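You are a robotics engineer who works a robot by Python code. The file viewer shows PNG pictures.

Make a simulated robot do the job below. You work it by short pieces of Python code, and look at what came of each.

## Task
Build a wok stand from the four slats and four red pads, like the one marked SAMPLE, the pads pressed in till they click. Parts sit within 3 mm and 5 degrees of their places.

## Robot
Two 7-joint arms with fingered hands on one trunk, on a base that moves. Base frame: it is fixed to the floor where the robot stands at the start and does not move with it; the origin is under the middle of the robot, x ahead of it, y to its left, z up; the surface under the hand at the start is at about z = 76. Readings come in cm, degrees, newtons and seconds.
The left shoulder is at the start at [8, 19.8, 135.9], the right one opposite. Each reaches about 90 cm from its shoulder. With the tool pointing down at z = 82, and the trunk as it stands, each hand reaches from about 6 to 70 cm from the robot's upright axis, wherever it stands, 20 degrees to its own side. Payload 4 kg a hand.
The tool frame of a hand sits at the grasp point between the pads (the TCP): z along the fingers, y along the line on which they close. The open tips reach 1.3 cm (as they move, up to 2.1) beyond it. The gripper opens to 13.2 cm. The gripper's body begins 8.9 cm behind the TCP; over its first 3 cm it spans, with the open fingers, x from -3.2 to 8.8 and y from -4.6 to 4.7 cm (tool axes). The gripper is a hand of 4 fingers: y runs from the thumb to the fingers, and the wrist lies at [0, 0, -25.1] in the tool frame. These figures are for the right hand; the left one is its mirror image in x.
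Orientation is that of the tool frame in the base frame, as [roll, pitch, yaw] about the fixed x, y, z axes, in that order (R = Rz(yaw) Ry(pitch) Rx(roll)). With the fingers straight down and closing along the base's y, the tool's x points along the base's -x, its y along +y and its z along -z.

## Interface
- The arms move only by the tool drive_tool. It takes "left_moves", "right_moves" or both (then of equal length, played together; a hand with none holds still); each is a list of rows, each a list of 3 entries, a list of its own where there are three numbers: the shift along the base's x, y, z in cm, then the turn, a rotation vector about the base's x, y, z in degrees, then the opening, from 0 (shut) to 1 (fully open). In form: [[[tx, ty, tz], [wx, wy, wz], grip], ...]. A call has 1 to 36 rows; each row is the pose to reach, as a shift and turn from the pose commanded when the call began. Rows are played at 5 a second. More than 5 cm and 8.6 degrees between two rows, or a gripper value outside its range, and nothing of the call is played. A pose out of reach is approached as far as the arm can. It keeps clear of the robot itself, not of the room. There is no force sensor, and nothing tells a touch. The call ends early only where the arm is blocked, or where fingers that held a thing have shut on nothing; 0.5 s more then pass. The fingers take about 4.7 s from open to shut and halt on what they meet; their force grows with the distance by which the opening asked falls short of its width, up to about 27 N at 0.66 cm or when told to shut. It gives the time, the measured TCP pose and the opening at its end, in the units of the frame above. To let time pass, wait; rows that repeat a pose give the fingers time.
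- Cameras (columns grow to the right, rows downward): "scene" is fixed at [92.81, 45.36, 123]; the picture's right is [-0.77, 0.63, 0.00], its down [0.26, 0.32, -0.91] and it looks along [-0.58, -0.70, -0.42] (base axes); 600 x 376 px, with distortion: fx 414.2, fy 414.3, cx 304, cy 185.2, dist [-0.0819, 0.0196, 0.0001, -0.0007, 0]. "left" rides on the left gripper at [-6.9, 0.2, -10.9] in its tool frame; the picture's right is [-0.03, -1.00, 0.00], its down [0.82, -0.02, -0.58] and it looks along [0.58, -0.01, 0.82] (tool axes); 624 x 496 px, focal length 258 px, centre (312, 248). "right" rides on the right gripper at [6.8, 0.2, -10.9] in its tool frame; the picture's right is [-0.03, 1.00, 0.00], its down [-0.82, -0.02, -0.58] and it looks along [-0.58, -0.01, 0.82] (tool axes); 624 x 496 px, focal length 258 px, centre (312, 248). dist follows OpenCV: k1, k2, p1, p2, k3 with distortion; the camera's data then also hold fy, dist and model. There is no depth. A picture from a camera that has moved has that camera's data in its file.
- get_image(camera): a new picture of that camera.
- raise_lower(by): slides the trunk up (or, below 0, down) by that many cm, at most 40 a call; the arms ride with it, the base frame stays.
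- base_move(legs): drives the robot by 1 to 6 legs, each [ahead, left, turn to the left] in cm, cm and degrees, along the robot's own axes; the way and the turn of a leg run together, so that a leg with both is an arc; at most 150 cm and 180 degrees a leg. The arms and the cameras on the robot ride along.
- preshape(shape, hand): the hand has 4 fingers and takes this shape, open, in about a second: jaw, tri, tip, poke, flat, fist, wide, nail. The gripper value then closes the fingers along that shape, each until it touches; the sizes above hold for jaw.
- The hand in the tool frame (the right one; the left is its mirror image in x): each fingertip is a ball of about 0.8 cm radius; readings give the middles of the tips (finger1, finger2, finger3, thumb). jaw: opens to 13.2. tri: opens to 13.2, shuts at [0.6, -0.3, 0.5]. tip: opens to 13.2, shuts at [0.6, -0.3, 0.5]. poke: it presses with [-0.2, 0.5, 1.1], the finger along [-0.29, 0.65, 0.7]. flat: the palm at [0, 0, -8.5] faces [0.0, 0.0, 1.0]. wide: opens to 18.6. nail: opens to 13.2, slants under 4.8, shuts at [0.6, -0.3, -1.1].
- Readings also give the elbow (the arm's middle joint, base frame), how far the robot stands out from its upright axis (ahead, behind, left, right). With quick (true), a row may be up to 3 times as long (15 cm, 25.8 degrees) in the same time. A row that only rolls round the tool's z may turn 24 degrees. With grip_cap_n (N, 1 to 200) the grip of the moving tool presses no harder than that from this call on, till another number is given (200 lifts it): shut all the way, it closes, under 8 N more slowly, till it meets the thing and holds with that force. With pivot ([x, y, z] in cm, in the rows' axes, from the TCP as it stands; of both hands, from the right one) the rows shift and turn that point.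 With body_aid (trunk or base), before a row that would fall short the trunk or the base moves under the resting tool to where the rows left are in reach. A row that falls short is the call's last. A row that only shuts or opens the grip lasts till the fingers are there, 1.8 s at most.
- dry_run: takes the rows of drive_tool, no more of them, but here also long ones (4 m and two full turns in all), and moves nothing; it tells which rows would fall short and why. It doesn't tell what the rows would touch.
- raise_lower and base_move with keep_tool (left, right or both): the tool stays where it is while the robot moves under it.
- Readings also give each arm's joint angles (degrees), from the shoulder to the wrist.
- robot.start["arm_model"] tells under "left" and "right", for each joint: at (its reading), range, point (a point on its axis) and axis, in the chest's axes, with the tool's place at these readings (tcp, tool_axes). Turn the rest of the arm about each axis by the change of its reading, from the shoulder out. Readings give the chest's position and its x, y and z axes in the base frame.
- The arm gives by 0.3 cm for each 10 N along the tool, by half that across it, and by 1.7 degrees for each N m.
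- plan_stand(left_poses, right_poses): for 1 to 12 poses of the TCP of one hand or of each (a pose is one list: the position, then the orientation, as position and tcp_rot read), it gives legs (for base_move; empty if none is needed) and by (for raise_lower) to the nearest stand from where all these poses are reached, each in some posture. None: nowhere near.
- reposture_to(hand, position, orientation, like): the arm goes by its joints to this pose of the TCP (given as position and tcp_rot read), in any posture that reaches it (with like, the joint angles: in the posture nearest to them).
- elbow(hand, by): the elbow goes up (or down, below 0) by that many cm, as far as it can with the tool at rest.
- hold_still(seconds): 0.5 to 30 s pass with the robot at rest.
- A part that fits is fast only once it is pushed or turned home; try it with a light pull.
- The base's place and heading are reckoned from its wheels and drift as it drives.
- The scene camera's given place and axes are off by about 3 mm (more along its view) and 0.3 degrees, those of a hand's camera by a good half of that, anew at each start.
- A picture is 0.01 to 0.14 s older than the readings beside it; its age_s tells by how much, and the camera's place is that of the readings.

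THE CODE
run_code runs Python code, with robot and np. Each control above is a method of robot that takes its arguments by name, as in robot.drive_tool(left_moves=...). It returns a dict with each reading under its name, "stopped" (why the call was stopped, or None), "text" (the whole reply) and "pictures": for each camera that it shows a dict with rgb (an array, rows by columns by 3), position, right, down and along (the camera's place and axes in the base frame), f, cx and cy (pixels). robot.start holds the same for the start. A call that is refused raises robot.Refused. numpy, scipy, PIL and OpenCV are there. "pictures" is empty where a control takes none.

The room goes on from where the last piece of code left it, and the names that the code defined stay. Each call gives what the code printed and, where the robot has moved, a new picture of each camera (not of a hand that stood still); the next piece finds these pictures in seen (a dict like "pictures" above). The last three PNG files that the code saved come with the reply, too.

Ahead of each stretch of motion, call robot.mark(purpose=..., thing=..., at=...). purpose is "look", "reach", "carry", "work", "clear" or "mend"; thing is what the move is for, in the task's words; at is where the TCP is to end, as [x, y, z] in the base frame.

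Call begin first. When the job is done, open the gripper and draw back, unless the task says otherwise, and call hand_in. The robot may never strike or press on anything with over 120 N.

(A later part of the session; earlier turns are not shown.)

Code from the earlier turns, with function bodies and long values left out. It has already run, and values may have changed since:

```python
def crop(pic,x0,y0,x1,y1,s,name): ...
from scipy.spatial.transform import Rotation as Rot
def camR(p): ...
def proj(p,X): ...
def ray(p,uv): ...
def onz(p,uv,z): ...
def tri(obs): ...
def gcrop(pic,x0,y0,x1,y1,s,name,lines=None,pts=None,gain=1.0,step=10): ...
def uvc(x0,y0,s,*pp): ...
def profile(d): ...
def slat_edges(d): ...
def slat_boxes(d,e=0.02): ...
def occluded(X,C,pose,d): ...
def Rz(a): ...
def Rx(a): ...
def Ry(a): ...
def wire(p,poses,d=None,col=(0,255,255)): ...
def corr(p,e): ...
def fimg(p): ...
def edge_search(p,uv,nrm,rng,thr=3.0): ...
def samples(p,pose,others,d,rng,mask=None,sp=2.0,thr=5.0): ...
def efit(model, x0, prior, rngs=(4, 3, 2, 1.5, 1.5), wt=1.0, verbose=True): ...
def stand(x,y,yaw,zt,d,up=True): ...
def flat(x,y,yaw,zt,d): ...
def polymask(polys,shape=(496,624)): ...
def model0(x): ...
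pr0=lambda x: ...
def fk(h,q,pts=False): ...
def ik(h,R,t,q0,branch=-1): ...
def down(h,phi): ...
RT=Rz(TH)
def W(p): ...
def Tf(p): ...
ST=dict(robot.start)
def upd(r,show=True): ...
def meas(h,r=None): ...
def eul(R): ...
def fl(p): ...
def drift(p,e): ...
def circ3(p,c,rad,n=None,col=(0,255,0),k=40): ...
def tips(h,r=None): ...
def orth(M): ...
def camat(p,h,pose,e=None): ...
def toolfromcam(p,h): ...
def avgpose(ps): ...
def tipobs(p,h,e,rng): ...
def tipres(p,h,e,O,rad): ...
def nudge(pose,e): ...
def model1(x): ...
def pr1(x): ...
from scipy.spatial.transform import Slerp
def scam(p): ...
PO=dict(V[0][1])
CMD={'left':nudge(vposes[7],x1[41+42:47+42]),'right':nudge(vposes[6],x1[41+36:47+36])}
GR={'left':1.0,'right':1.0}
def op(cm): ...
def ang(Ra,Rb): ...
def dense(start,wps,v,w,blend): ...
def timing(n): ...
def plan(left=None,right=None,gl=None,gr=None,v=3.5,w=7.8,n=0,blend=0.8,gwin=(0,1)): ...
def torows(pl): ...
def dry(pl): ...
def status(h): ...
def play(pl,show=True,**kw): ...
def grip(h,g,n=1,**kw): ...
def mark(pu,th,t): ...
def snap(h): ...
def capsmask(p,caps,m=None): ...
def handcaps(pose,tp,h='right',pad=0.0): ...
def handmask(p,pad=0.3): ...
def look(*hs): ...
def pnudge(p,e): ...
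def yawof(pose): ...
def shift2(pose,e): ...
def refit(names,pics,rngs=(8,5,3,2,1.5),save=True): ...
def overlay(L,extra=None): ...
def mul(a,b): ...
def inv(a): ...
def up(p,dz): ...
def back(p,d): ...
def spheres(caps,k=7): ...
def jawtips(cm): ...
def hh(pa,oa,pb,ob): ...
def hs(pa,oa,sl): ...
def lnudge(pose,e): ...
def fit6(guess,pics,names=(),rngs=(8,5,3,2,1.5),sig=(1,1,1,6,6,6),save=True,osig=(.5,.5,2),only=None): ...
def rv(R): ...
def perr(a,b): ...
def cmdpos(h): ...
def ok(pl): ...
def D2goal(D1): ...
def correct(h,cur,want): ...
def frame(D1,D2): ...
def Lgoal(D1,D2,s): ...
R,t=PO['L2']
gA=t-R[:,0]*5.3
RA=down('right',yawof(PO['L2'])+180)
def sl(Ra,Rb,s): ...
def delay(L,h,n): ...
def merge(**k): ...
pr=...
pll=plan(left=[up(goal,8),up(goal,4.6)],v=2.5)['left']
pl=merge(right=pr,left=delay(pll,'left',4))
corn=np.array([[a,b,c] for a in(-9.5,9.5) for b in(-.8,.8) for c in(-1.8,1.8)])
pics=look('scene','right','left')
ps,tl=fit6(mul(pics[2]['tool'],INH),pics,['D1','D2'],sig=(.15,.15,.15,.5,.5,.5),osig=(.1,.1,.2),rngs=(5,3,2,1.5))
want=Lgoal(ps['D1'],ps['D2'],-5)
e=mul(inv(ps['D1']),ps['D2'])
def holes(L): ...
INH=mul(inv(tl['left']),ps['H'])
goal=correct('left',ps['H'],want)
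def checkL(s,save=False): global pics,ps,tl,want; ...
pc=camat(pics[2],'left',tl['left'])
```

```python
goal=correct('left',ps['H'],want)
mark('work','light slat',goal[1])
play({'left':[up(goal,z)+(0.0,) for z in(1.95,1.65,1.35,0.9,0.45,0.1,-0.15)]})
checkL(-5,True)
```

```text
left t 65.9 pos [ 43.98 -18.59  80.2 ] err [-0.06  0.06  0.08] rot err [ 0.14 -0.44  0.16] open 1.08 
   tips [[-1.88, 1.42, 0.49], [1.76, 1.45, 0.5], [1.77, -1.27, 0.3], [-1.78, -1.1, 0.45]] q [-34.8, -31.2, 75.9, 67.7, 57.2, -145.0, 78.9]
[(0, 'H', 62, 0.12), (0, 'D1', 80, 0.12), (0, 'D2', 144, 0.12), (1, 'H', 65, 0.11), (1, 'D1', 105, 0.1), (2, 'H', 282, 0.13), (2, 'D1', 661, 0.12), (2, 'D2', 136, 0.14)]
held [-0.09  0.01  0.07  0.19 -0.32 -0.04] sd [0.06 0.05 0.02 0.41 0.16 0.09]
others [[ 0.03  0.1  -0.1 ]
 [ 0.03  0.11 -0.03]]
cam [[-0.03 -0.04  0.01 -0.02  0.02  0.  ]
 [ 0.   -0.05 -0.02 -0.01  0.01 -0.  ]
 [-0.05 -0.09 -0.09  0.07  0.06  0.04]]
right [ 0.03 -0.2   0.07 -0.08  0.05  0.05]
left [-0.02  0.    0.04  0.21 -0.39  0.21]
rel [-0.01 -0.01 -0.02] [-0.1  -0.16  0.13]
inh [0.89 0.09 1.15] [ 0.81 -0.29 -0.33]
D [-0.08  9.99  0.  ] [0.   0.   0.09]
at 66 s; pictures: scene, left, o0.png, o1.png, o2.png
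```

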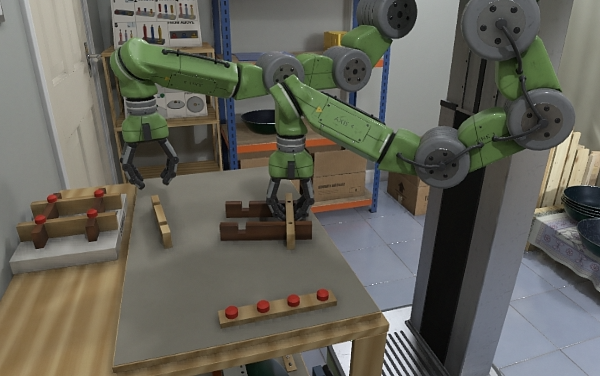

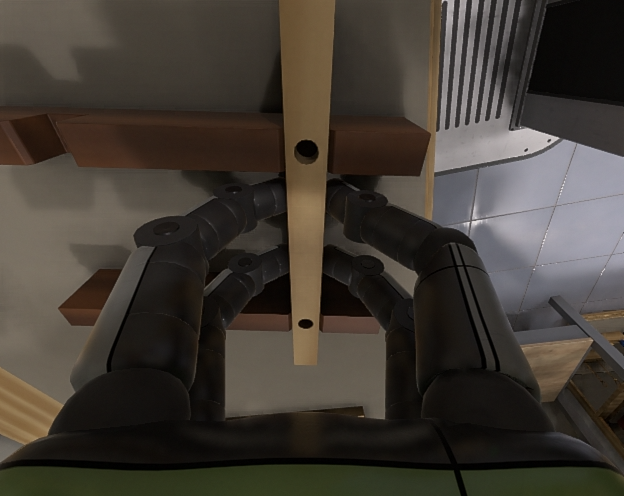

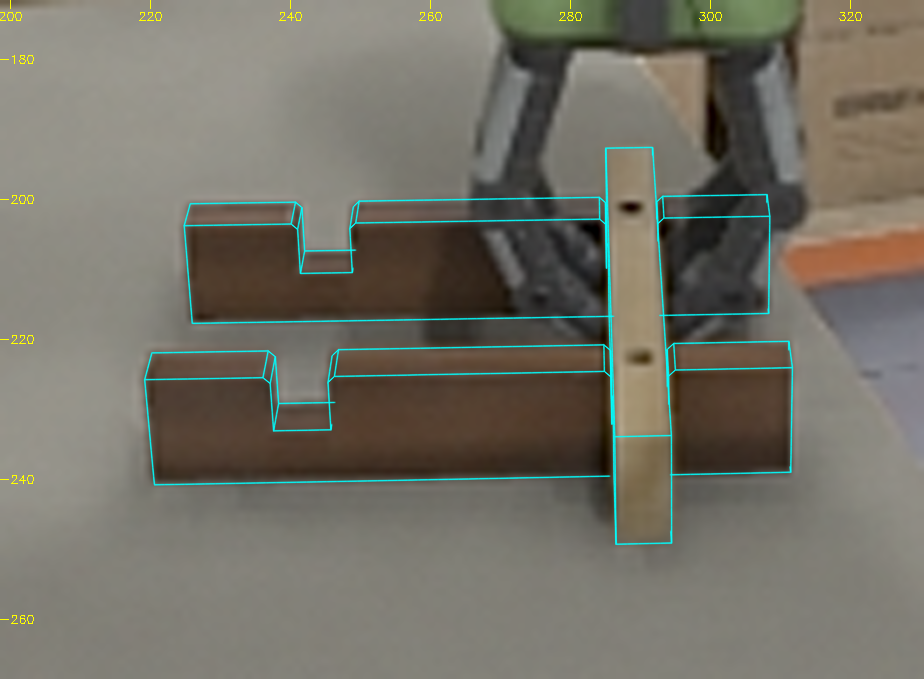

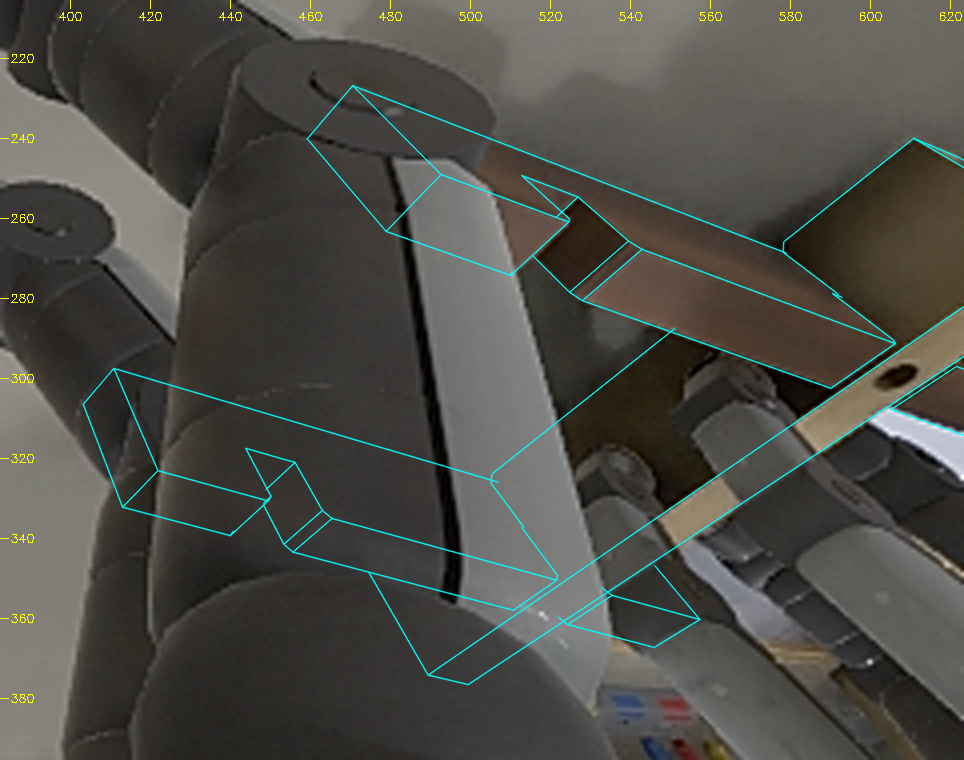

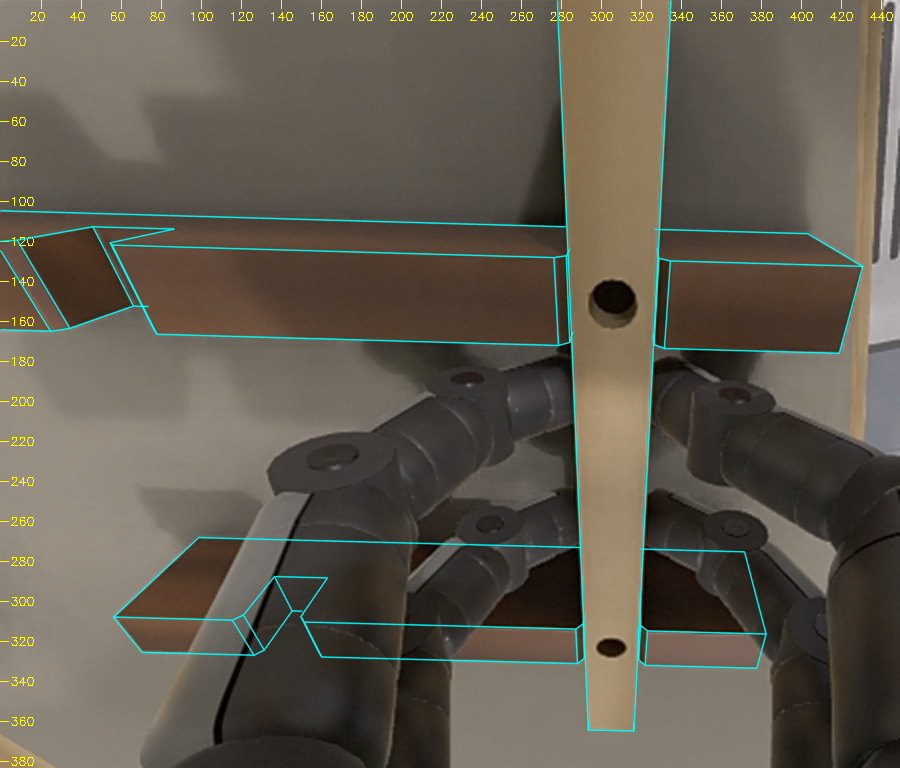

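```python
PO.update(D1=ps['D1'],D2=ps['D2'],L1=want)
res=refit(['L2'],pics[:2],save=False);PO.update(res)
R,t=PO['L2'];gA=t-R[:,0]*5.3;RA=down('right',yawof(PO['L2'])+180)
gR=(RA,np.r_[gA[:2],80.15])
INA=mul(inv(gR),PO['L2'])
HOa=(RT@Rx(90)@down('right',270),W([51,-4,96]))
GB=(np.diag([1.,1,1])@Rz(180),np.array([0.5,0,-1.15]))
tb=mul(mul(HOa,INA),GB);print(ang(tb[0],RT@Rx(-90)@down('left',270)),Tf(tb[1]),hh(HOa,1.2,tb,4),hh(HOa,1.2,tb,1.2))
wait=(sl(CMD['left'][0],tb[0],0.5),W([46,8,94]))
mark('clear','light slat',wait[1])
grip('left',op(3.2))
gc=correct('right',tl['right'],gR)
pl=plan(left=[up(CMD['left'],5.5),wait],right=[up(gc,3),gc],gl=op(4.0),v=2.5,blend=0.5)
print([round(float(min(hs(p[:2],p[2]*13.2,PO[k]) for k in('D1','D2','L1'))),1) for p in pl['left']])
if ok(pl):
    mark('reach','second light slat',gR[1]);play(pl)
    pics=look('scene','right','left')
    res=refit(['L2','L1','D1','D2'],pics,save=False)
    e=mul(inv(pics[1]['tool']),res['L2']);print(e[1],rv(e[0]@INA[0].T))
```

```text
[(0, 'L2', 97, 0.21), (1, 'L2', 311, 0.13)]
shift [[-0.   -0.03 -0.01]] sd [[0.08 0.09 0.13]] 
cam [[-0.    0.01 -0.    0.01  0.01  0.  ]
 [-0.01 -0.   -0.08 -0.07  0.02 -0.01]]
4.400588535638391e-14 [ 51.   -1.7 101.8] 1.2115360445296521 0.8528498072928962
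left t 67.3 pos [ 44.13 -18.62  80.16] err [0.09 0.03 0.04] rot err [ 0.22 -0.5   0.26] open 3.13 
   tips [[-1.84, 2.43, 0.54], [1.81, 2.32, 0.51], [1.84, -2.44, 0.54], [-1.78, -2.44, 0.53]] q [-34.8, -31.2, 75.7, 67.7, 57.1, -144.9, 78.8]
[0.6, 1.5, 3.4, 4.5, 5.6, 6.8, 7.9, 9.2, 10.3, 10.8]
left t 70.5 pos [ 54.92 -14.08  93.99] err [ 0.12 -0.04 -0.01] rot err [ 0.35 -0.14  0.42] open 3.87 
   tips [[-1.84, 2.84, 0.49], [1.79, 2.82, 0.58], [1.77, -2.78, 0.42], [-1.81, -2.81, 0.58]] q [8.8, -24.3, 89.6, 50.8, 117.7, -156.3, 74.3]
right t 70.5 pos [ 65.89 -40.05  80.03] err [-0.04  0.02 -0.05] rot err [-0.18  0.07  0.12] open 3.53 
   tips [[1.8, 2.58, 0.43], [-1.82, 2.52, 0.51], [-1.82, -2.6, 0.53], [1.9, -2.64, 0.68]] q [-7.9, 39.8, 28.3, 29.4, 41.0, -120.4, -140.0]
[(0, 'L2', 96, 0.23), (0, 'L1', 87, 0.14), (0, 'D1', 133, 0.13), (0, 'D2', 150, 0.11), (1, 'L2', 376, 0.22), (1, 'L1', 18, 0.07), (1, 'D1', 173, 0.12), (2, 'L2', 198, 0.13), (2, 'L1', 97, 0.13), (2, 'D1', 289, 0.13), (2, 'D2', 121, 0.12)]
shift [[ 0.01  0.02 -0.03]
 [ 0.03  0.06 -0.16]
 [ 0.02  0.05  0.03]
 [ 0.07  0.06 -0.19]] sd [[0.06 0.07 0.1 ]
 [0.08 0.08 0.18]
 [0.07 0.07 0.13]
 [0.07 0.07 0.35]] 
cam [[-0.02 -0.01  0.02 -0.01  0.02  0.02]
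 [ 0.09 -0.05 -0.06 -0.09  0.04 -0.05]
 [-0.09  0.08  0.06  0.07  0.02 -0.03]]
[-5.07 -0.16  1.02] [ 0.1  -0.13  0.1 ]
at 71 s; pictures: scene, right, left
```

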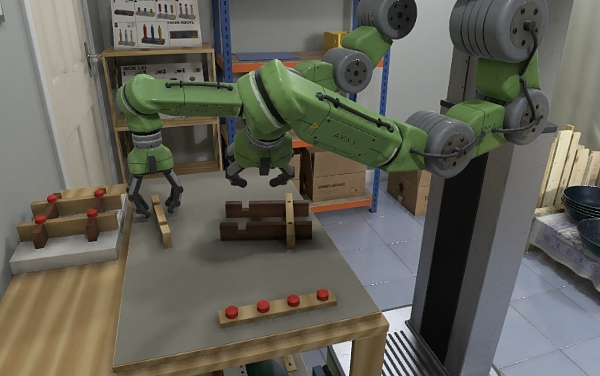

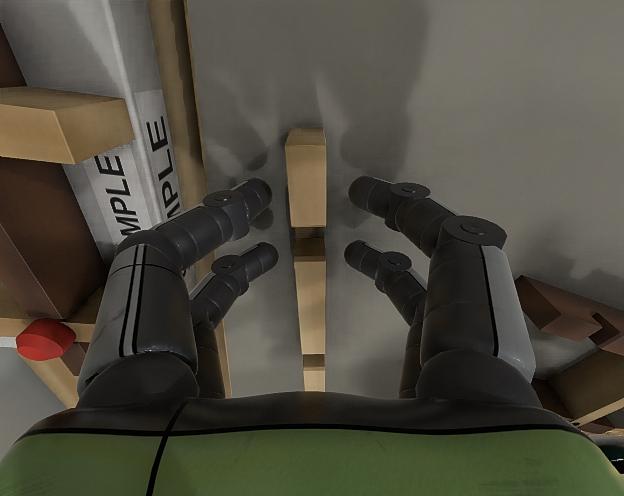

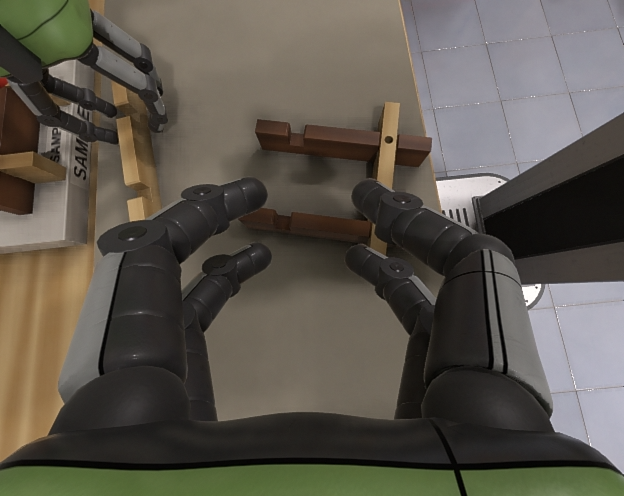

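```python
t2=lnudge(CMD['right'],np.array([0.1,-0.2,-0.05,0,0,0]))
play({'right':[t2+(0.0,)]*6},grip_cap_n=22)
INA=(INA[0],np.array([-5.2,0.08,1.07]))
pre=back(mul(mul(HOa,INA),GB),6)
pl=plan(right=[up(CMD['right'],6),(sl(RA,HOa[0],0.6),W([58,-10,92])),HOa],left=[(sl(CMD['left'][0],pre[0],0.75),W([49,9,100])),pre],v=3.0)
print(len(pl['left']),[round(float(min(hh(a[:2],1.2,b[:2],4),hs(b[:2],4,mul(a[:2],INA)))),1) for a,b in zip(pl['right'],pl['left'])])
print([round(float((corn@mul(b[:2],INA)[0].T+mul(b[:2],INA)[1])[:,2].min()),1) for b in pl['right']])
if 0.9<ST['right_opening']<1.8 and ok(pl):
    mark('carry','second light slat',HOa[1]);r=play(pl)
    del PO['L2']
    pics=look('scene','right','left')
    ps,tl=fit6(mul(pics[1]['tool'],INA),pics,sig=(1,1,1,1,4,4))
    for h in tl: print(h,perr(tl[h],CMD[h]))
    tb=mul(ps['H'],GB);print(perr(tb,CMD['left']),hh(tl['right'],1.2,tb,4),hh(tl['right'],1.2,tb,1.2))
```

```text
right t 72.2 pos [ 66.06 -40.15  80.04] err [-0.04  0.06 -0.09] rot err [-0.28  0.09  0.12] open 0.83 
   tips [[1.78, 1.44, 0.49], [-1.78, 1.39, 0.48], [-1.68, -1.14, 0.53], [1.96, -1.01, 0.48]] q [-7.9, 40.7, 27.6, 28.9, 40.7, -120.0, -140.3]
16 [17.9, 16.7, 15.1, 13.4, 11.9, 10.8, 9.4, 8.5, 7.6, 7.1, 6.8, 6.5, 6.1, 5.3, 4.6, 4.4]
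[78.5, 80.6, 82.6, 83.5, 83.9, 84.3, 84.8, 85.3, 85.9, 86.6, 87.4, 88.3, 89.3, 90.4, 91.3, 91.7]
at 72 s; pictures: scene, right
```

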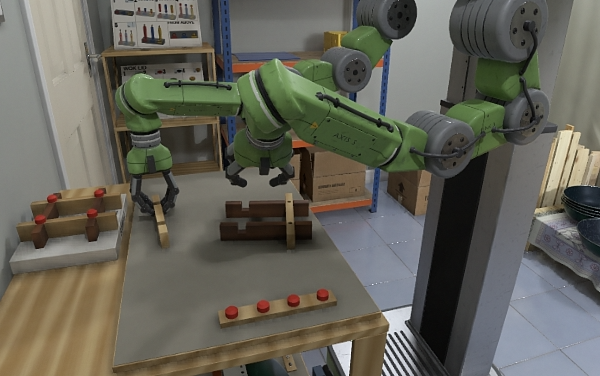

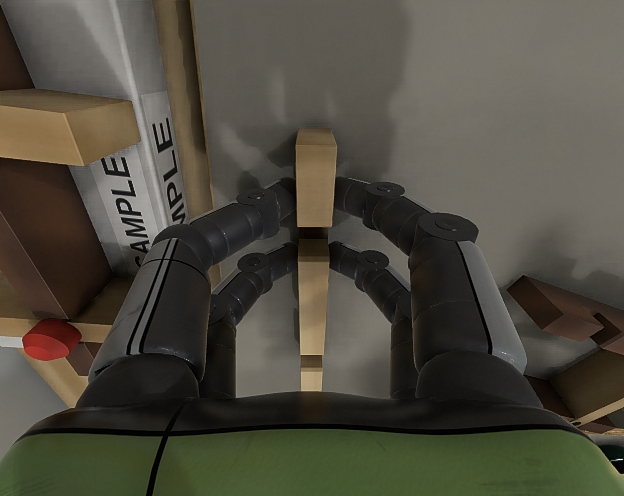

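```python
if ok(pl):
    mark('carry','second light slat',HOa[1]);r=play(pl)
    del PO['L2']
    pics=look('scene','right','left')
    ps,tl=fit6(mul(pics[1]['tool'],INA),pics,sig=(1,1,1,1,4,4))
    for h in tl: print(h,perr(tl[h],CMD[h]))
    tb=mul(ps['H'],GB);print(perr(tb,CMD['left']),hh(tl['right'],1.2,tb,4),hh(tl['right'],1.2,tb,1.2))
```

```text
left t 76.4 pos [ 57.89 -19.45 101.76] err [-0.01 -0.04  0.06] rot err [0.5  0.01 0.3 ] open 3.87 
   tips [[-1.84, 2.84, 0.49], [1.79, 2.82, 0.58], [1.77, -2.78, 0.42], [-1.81, -2.81, 0.58]] q [12.7, -12.8, 72.8, 41.1, 137.3, -127.5, 56.8]
right t 76.4 pos [ 54.75 -27.03  95.88] err [-0.08  0.01 -0.12] rot err [ 0.  -0.  -0.2] open 0.83 
   tips [[1.78, 1.44, 0.49], [-1.78, 1.39, 0.48], [-1.75, -1.24, 0.44], [1.96, -1.01, 0.48]] q [12.5, -10.6, 68.6, 33.3, 136.4, -128.7, -132.7]
[(0, 'H', 45, 0.52), (1, 'H', 206, 0.24), (2, 'H', 152, 0.14)]
held [-0.15 -0.07  0.31 -0.69 -0.42 -2.11] sd [0.06 0.06 0.08 0.52 0.18 0.11]
cam [[-0.05 -0.01 -0.01 -0.    0.03  0.01]
 [-0.03 -0.04  0.   -0.03 -0.02  0.01]
 [-0.01  0.07 -0.01  0.04  0.01 -0.01]]
right [-0.08  0.04 -0.08 -0.1  -0.01 -0.19]
left [0.04 0.08 0.02 0.57 0.   0.32]
[-2.36 -5.78 -0.23  1.13  1.8  -0.89] 0.7800573633124751 0.42337964544202056
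at 76 s; pictures: scene, right, left, o0.png, o1.png, o2.png
```

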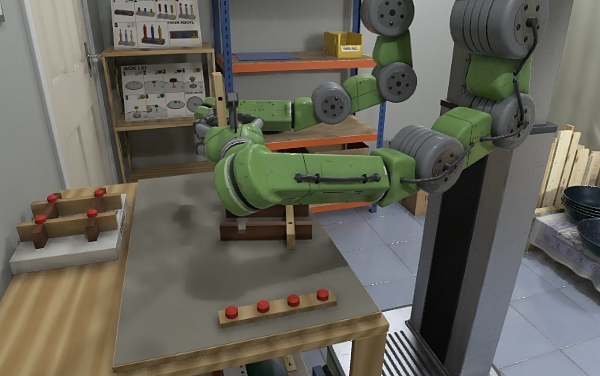

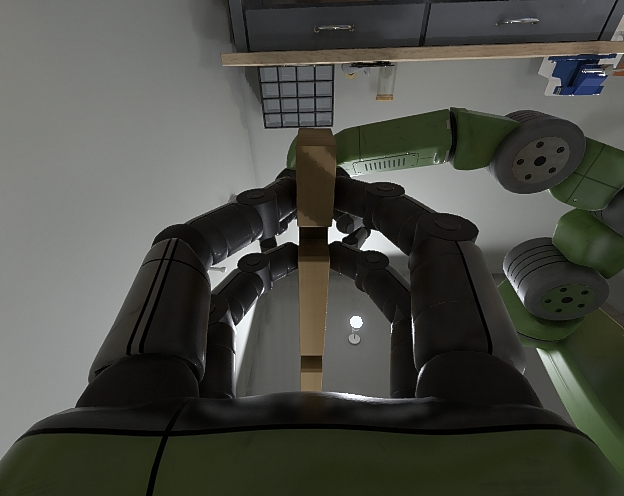

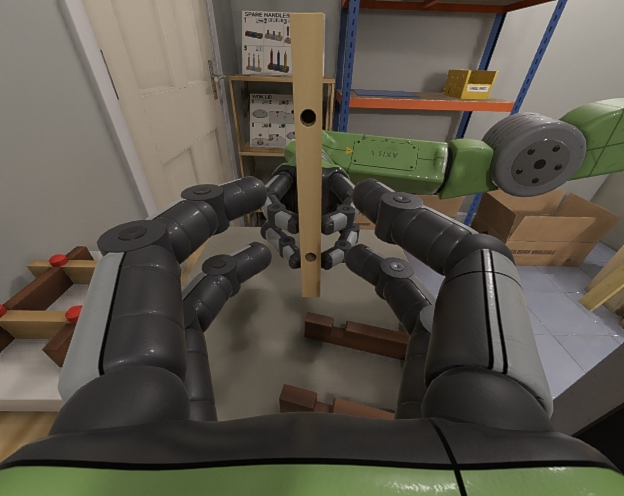

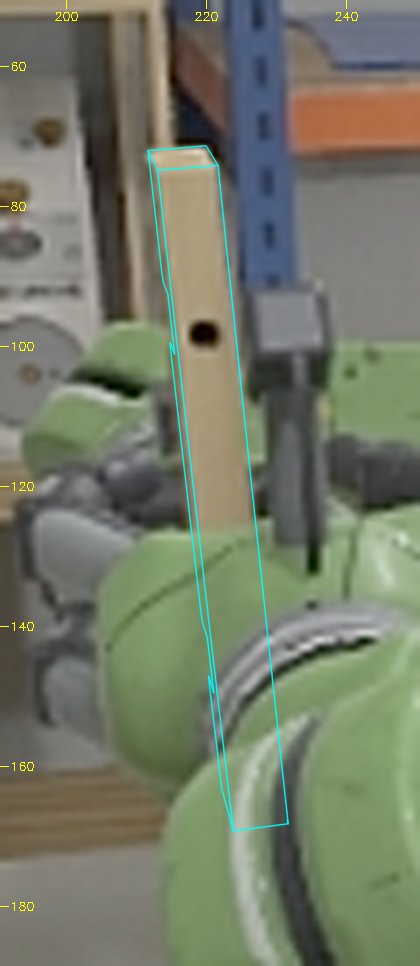

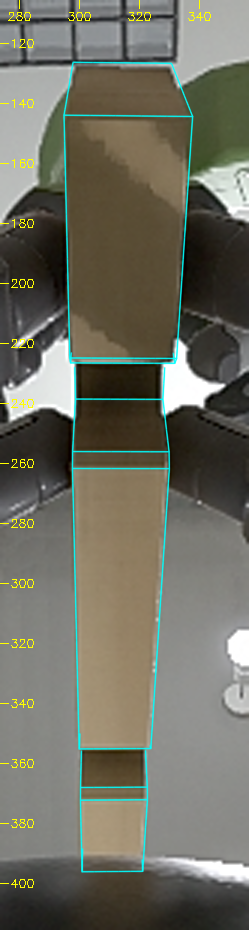

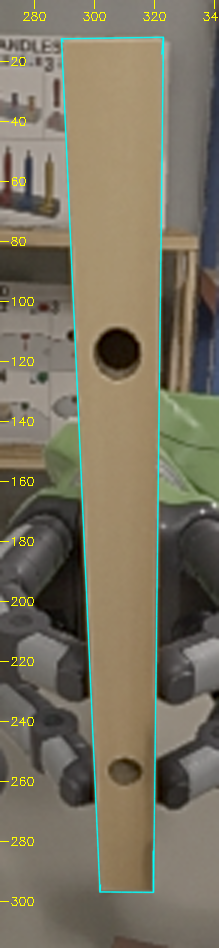

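```python
GB=(Rz(180),np.array([0.7,0,-1.2]))
HP=ps['H'];tb=correct('left',tl['left'],lnudge(mul(HP,GB),np.array([0,-0.08,0,0,0,0.3])))
pl=plan(left=[back(tb,2.5),tb],v=1.5,blend=0.5)
if ok(pl):
    mark('reach','second light slat',tb[1]);r=play(pl)
    pics=look('scene','right','left')
    ps,tl=fit6(HP,pics,sig=(1,1,1,1,4,4),save=False)
    e=mul(inv(tl['left']),mul(ps['H'],GB));print('needed in tool',e[1],rv(e[0]))
```

```text
left t 78.0 pos [ 55.48 -25.13 101.51] err [ 0.03  0.07 -0.14] rot err [ 0.64 -0.09  0.39] open 3.87 
   tips [[-1.84, 2.84, 0.49], [1.79, 2.82, 0.58], [1.77, -2.78, 0.42], [-1.81, -2.81, 0.58]] q [4.4, -13.8, 72.1, 43.4, 129.5, -116.5, 52.1]
[(0, 'H', 41, 0.3), (1, 'H', 164, 0.2), (2, 'H', 178, 0.13)]
held [-0.01  0.02 -0.01 -0.2  -0.16 -0.12] sd [0.08 0.06 0.08 0.53 0.23 0.1 ]
cam [[-0.05  0.   -0.01 -0.    0.03  0.01]
 [-0.04 -0.01 -0.   -0.01 -0.03 -0.  ]
 [-0.01  0.03 -0.    0.01  0.02  0.  ]]
needed in tool [-0.15  0.09  0.03] [ 0.33  0.04 -0.47]
at 78 s; pictures: scene, right, left
```

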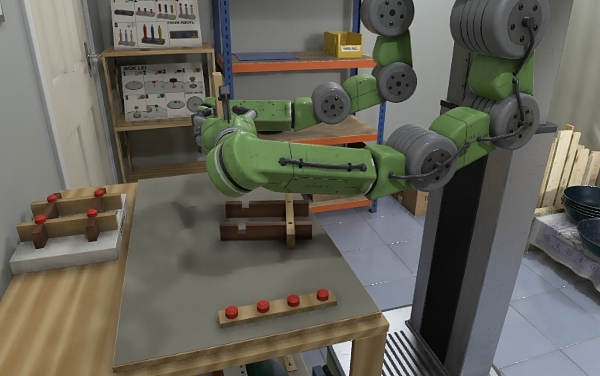

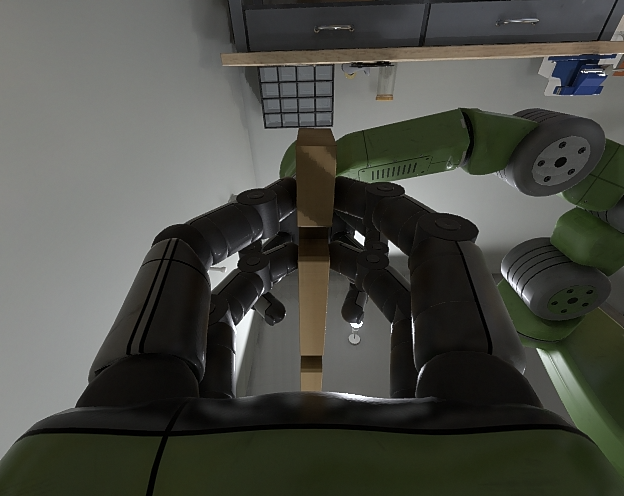

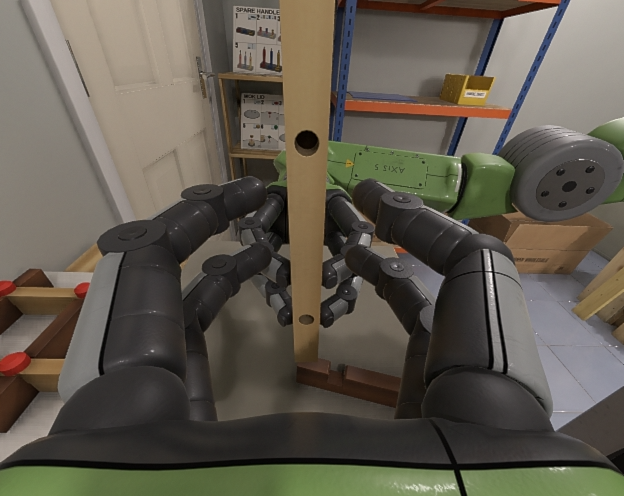

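```python
mark('reach','second light slat',CMD['left'][1])
grip('left',0.0,grip_cap_n=25)
assert 0.7<ST['left_opening']<1.8
park=(RT@Rz(-8)@Rx(60)@down('right',270),W([48,-22,88]))
mark('clear','second light slat',park[1])
grip('right',op(3.4))
pics=look('scene','right','left')
ps,tl=fit6(ps['H'],pics,sig=(1,1,1,1,4,4),save=False)
H=mul(ps['H'],(Rz(180),np.zeros(3)))
INH=mul(inv(tl['left']),H);print(INH[1],rv(INH[0]))
want=Lgoal(PO['D1'],PO['D2'],5);goal=correct('left',H,want)
pr=plan(right=[back(CMD['right'],6),park],gr=op(8),v=3.2)['right']
pll=plan(left=[up(goal,9),up(goal,4.4)],v=2.5)['left']
pl=merge(right=pr,left=delay(pll,'left',3))
print(len(pl['left']),[round(float(min(hh(a[:2],a[2]*13.2,b[:2],1.2),hs(a[:2],a[2]*13.2,mul(b[:2],INH)))),1) for a,b in zip(pl['right'],pl['left'])])
zs=[round(float((corn@mul(b[:2],INH)[0].T+mul(b[:2],INH)[1])[:,2].min()),1) for b in pl['left']];print(zs)
if min(zs)>81.2 and np.abs(rv(INH[0])).max()<5 and ok(pl):
    mark('carry','second light slat',goal[1]);play(pl);checkL(5,True)
```

```text
left t 80.0 pos [ 55.47 -25.12 101.5 ] err [ 0.02  0.08 -0.15] rot err [ 0.43 -0.19  0.4 ] open 0.95 
   tips [[-1.86, 1.45, 0.53], [1.79, 1.41, 0.54], [1.79, -1.05, 0.3], [-1.84, -1.08, 0.47]] q [4.4, -13.9, 72.0, 43.4, 129.6, -116.4, 51.9]
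right t 81.4 pos [ 54.75 -27.05  95.89] err [-0.08 -0.01 -0.11] rot err [ 0.1   0.03 -0.2 ] open 3.49 
   tips [[1.84, 2.6, 0.46], [-1.82, 2.51, 0.59], [-1.86, -2.5, 0.53], [1.8, -2.55, 0.49]] q [12.5, -10.6, 68.6, 33.3, 136.4, -128.7, -132.7]
[(0, 'H', 33, 0.22), (1, 'H', 157, 0.16), (2, 'H', 221, 0.15)]
held [ 0.06 -0.04 -0.14 -0.35 -1.1  -0.53] sd [0.08 0.06 0.08 0.42 0.21 0.09]
cam [[-0.04 -0.01 -0.01 -0.01  0.03  0.  ]
 [-0.04 -0.03 -0.04 -0.01 -0.01 -0.  ]
 [ 0.01  0.05  0.02  0.   -0.    0.  ]]
[0.5  0.11 1.13] [ 0.74  1.16 -1.06]
18 [0.7, 1.9, 4.3, 6.8, 9.4, 11.8, 14.0, 15.2, 14.7, 12.7, 10.8, 9.2, 8.2, 7.9, 8.2, 8.3, 8.7, 9.1]
[91.6, 91.6, 91.6, 91.0, 89.9, 88.8, 87.8, 87.0, 86.4, 86.0, 85.7, 85.6, 85.6, 85.6, 85.3, 83.9, 82.2, 81.3]
right t 86.2 pos [ 45.25 -42.47  87.94] err [ 0.08  0.05 -0.06] rot err [ 0.09 -0.05 -0.1 ] open 7.93 
   tips [[1.71, 4.75, 0.71], [-1.76, 4.81, 0.48], [-1.88, -4.71, 0.63], [1.77, -4.86, 0.47]] q [32.9, -11.5, 72.4, 37.2, 127.4, -155.7, -118.9]
left t 86.2 pos [ 52.23 -24.42  84.27] err [-0.02 -0.09 -0.11] rot err [ 0.35 -0.33  0.28] open 0.99 
   tips [[-1.82, 1.43, 0.52], [1.79, 1.41, 0.54], [1.83, -1.2, 0.42], [-1.84, -1.08, 0.47]] q [-28.9, -5.7, 72.5, 45.5, 59.2, -145.2, 73.3]
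[(0, 'H', 55, 0.14), (0, 'D1', 94, 0.13), (0, 'D2', 131, 0.13), (1, 'H', 79, 0.12), (1, 'D1', 282, 0.13), (1, 'D2', 102, 0.23), (2, 'H', 286, 0.12), (2, 'D1', 493, 0.14), (2, 'D2', 20, 0.13)]
held [ 0.02  0.01  0.15 -0.07 -0.21 -0.05] sd [0.07 0.05 0.03 0.37 0.16 0.09]
others [[ 0.03  0.06  0.03]
 [ 0.06  0.04 -0.02]]
cam [[-0.02 -0.02  0.01 -0.01  0.01  0.01]
 [-0.09 -0.05 -0.11  0.    0.04  0.03]
 [-0.01 -0.02 -0.09  0.08 -0.01 -0.  ]]
right [-0.06 -0.03 -0.14  0.04 -0.04 -0.06]
left [-0.   -0.03 -0.2   0.49 -0.32  0.21]
rel [-0.19  0.02 -3.97] [ 0.43 -0.33 -0.31]
inh [0.55 0.12 1.2 ] [ 0.63  0.87 -1.12]
D [-0.04  9.99  0.  ] [0.   0.   0.03]
at 86 s; pictures: scene, right, left, o0.png, o1.png, o2.png
```

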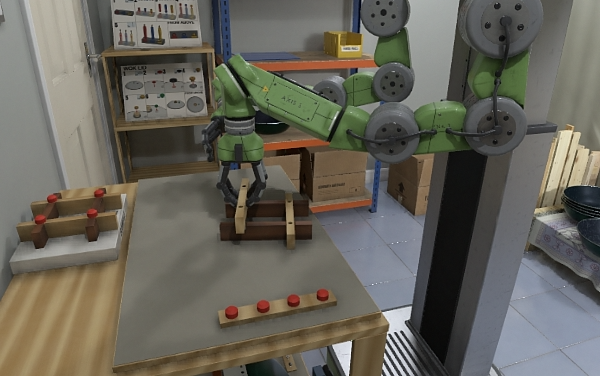

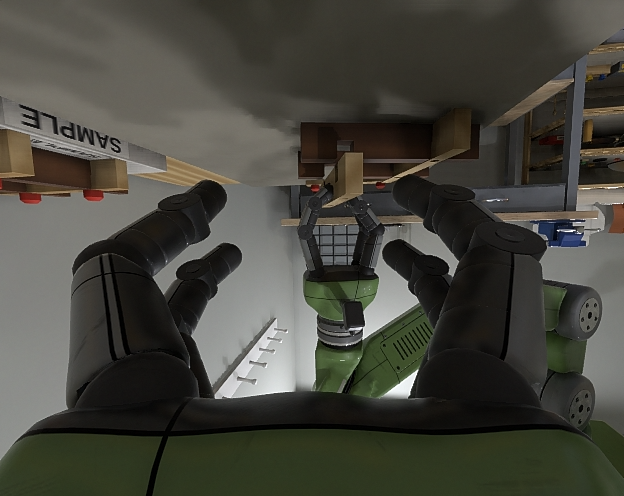

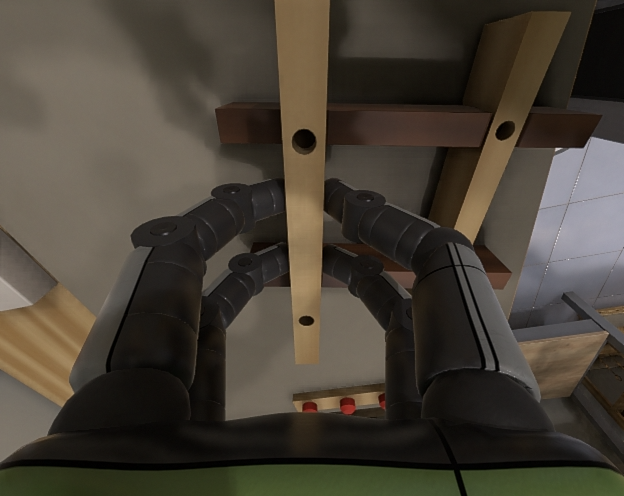

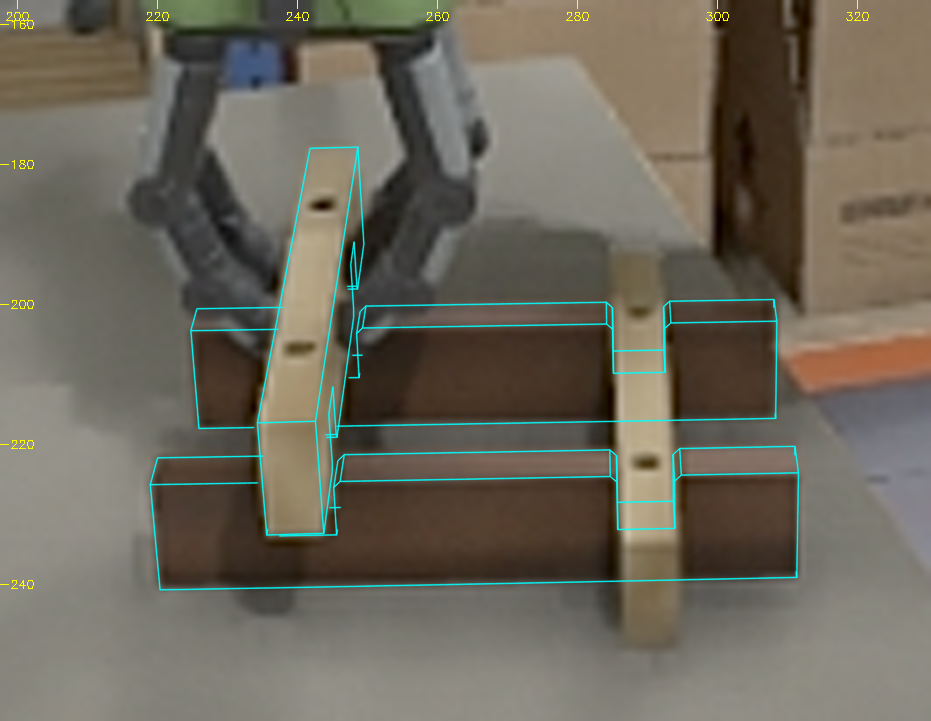

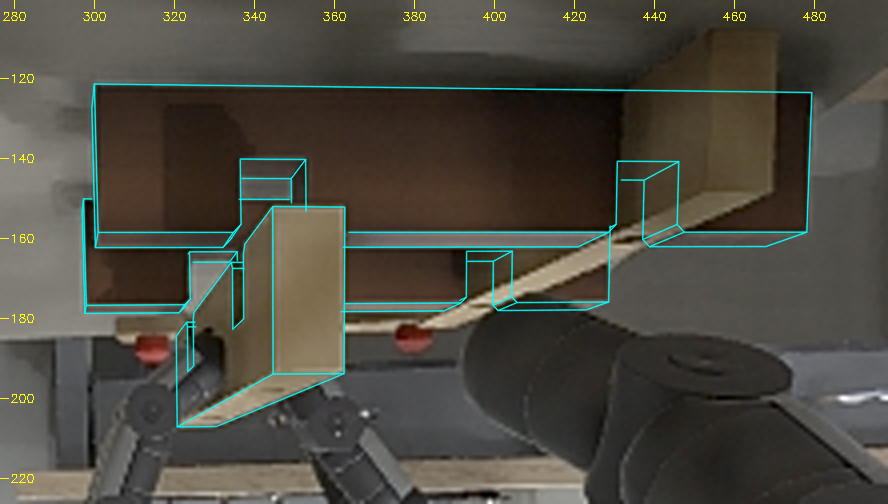

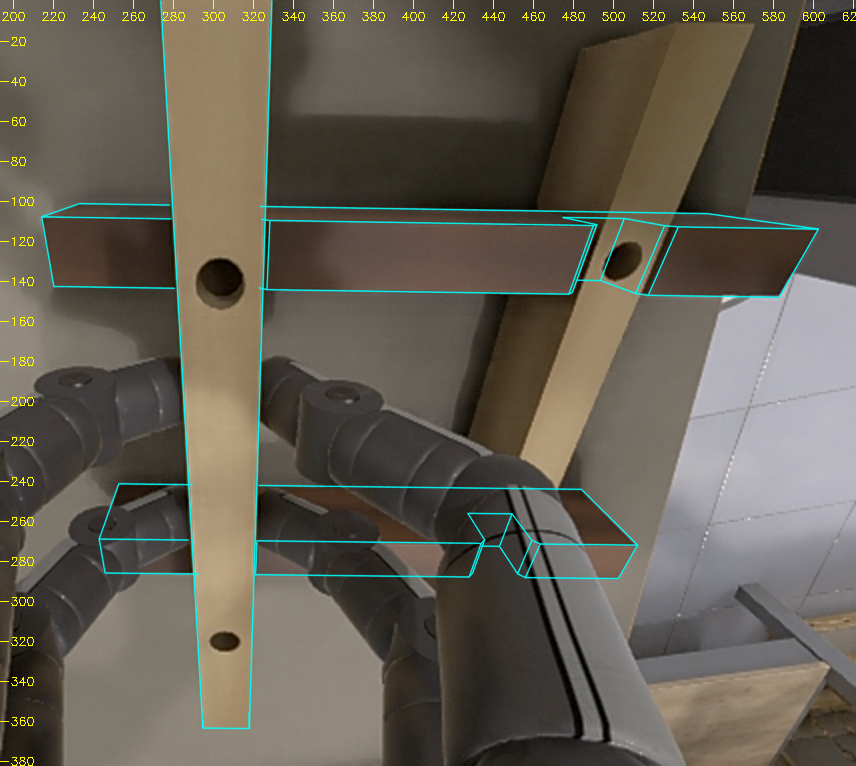

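```python
pc=camat(pics[2],'left',tl['left']);print(proj(pc,holes(ps['H'])))
PO.update(D1=ps['D1'],D2=ps['D2'])
INH=mul(inv(tl['left']),ps['H'])
goal=correct('left',ps['H'],want)
play({'left':[up(goal,z)+(0.0,) for z in(3.7,3.2,2.6,2.25)]})
checkL(5)
pc=camat(pics[2],'left',tl['left'])
overlay([(pc,[ps[k] for k in('H','D1','D2')])],extra=lambda p:sum([circ3(p,c,0.44,ps['H'][0][:,2]) for c in holes(ps['H'])],[]))
```

```text
[[303.52 140.35]
 [305.95 320.03]]
left t 87.3 pos [ 52.38 -24.23  82.7 ] err [ 0.04 -0.07  0.04] rot err [ 0.24 -0.09  0.5 ] open 0.99 
   tips [[-1.8, 1.34, 0.45], [1.79, 1.41, 0.54], [1.81, -1.03, 0.44], [-1.84, -1.08, 0.47]] q [-28.7, -6.3, 69.6, 47.8, 56.7, -142.1, 70.6]
[(0, 'H', 55, 0.15), (0, 'D1', 81, 0.13), (0, 'D2', 129, 0.12), (1, 'H', 73, 0.02), (1, 'D1', 274, 0.13), (1, 'D2', 77, 0.24), (2, 'H', 280, 0.13), (2, 'D1', 562, 0.14), (2, 'D2', 29, 0.12)]
held [-0.03 -0.04  0.06  0.01  0.13  0.11] sd [0.07 0.05 0.03 0.37 0.16 0.09]
others [[ 0.02  0.02 -0.01]
 [ 0.04  0.02 -0.1 ]]
cam [[-0.03  0.   -0.    0.    0.02  0.01]
 [-0.05 -0.06 -0.11  0.01  0.03  0.  ]
 [-0.03  0.04 -0.08  0.08  0.04  0.07]]
right [-0.01 -0.06 -0.14  0.07 -0.02 -0.05]
left [ 0.07  0.   -0.05  0.27 -0.07  0.51]
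rel [-0.01  0.03 -2.42] [ 0.01 -0.23 -0.24]
inh [0.5  0.13 1.18] [ 0.56  0.96 -0.94]
D [-0.02 10.    0.  ] [ 0.    0.   -0.05]
at 87 s; pictures: scene, left, o0.png
```

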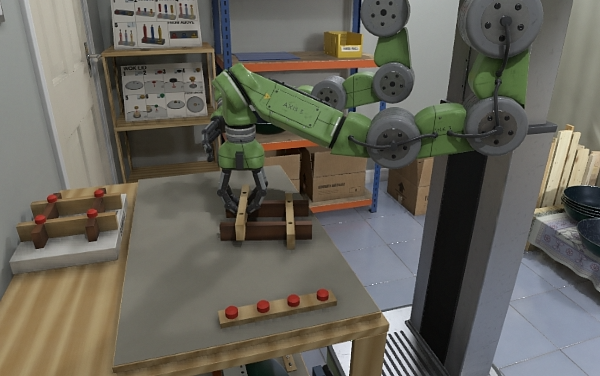

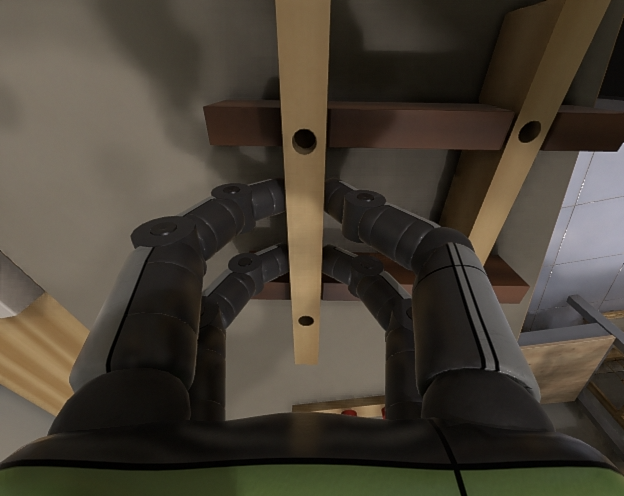

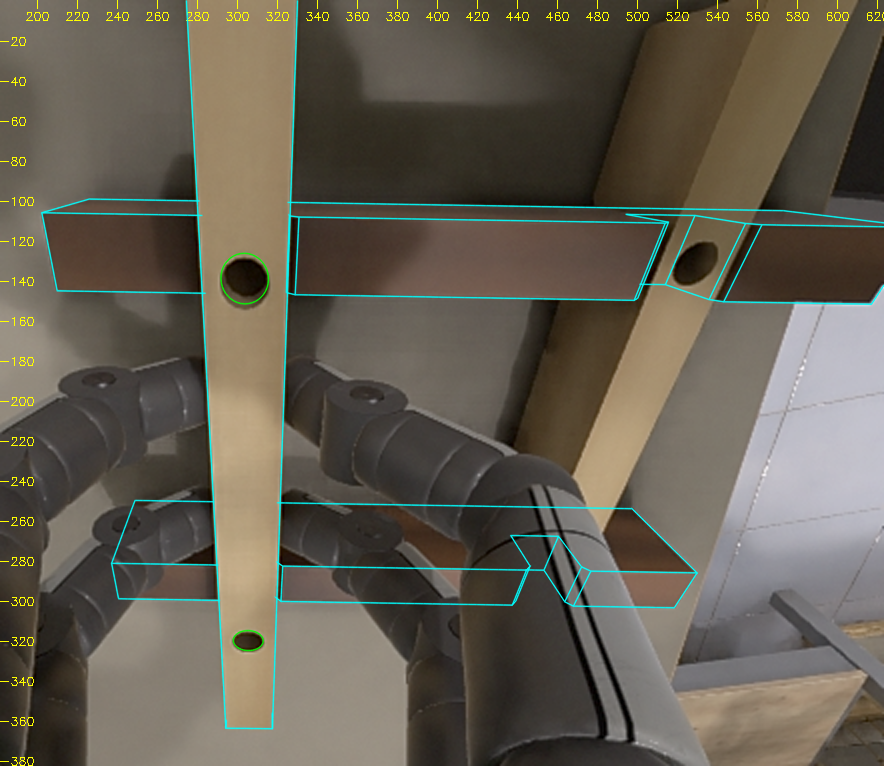

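```python
H=lnudge(ps['H'],np.array([0.07,0,0,0,0,0]));INH=mul(inv(tl['left']),H)
goal=correct('left',H,want)
mark('work','second light slat',goal[1])
play({'left':[up(goal,z)+(0.0,) for z in(2.05,1.7,1.35,0.9,0.45,0.1,-0.15)]})
checkL(5,True)
```

```text
left t 89.0 pos [ 52.29 -24.28  80.32] err [ 0.01 -0.09  0.24] rot err [ 0.26 -0.35  0.25] open 1.0 
   tips [[-1.8, 1.34, 0.45], [1.79, 1.41, 0.54], [1.81, -1.03, 0.44], [-1.84, -1.08, 0.47]] q [-29.0, -5.8, 65.0, 49.4, 52.8, -137.5, 66.8]
[(0, 'H', 46, 0.16), (0, 'D1', 61, 0.12), (0, 'D2', 120, 0.12), (1, 'H', 73, 0.13), (1, 'D1', 214, 0.14), (1, 'D2', 43, 0.13), (2, 'H', 280, 0.13), (2, 'D1', 592, 0.16), (2, 'D2', 171, 0.25)]
held [-0.02 -0.01  0.05 -0.06 -0.26 -0.08] sd [0.07 0.05 0.03 0.39 0.18 0.09]
others [[0.   0.05 0.11]
 [0.05 0.05 0.  ]]
cam [[-0.03 -0.01  0.   -0.01  0.02  0.  ]
 [-0.05 -0.09 -0.09 -0.03  0.04  0.  ]
 [-0.    0.02 -0.07 -0.   -0.02 -0.02]]
right [-0.1  -0.03 -0.13  0.1  -0.13 -0.09]
left [ 0.05 -0.03  0.14  0.27 -0.35  0.28]
rel [-0.1   0.03 -0.06] [-0.26 -0.12 -0.01]
inh [0.54 0.13 1.16] [ 0.52  0.69 -1.05]
D [ 0.02 10.01  0.  ] [ 0.    0.   -0.08]
at 89 s; pictures: scene, left, o0.png, o1.png, o2.png
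```

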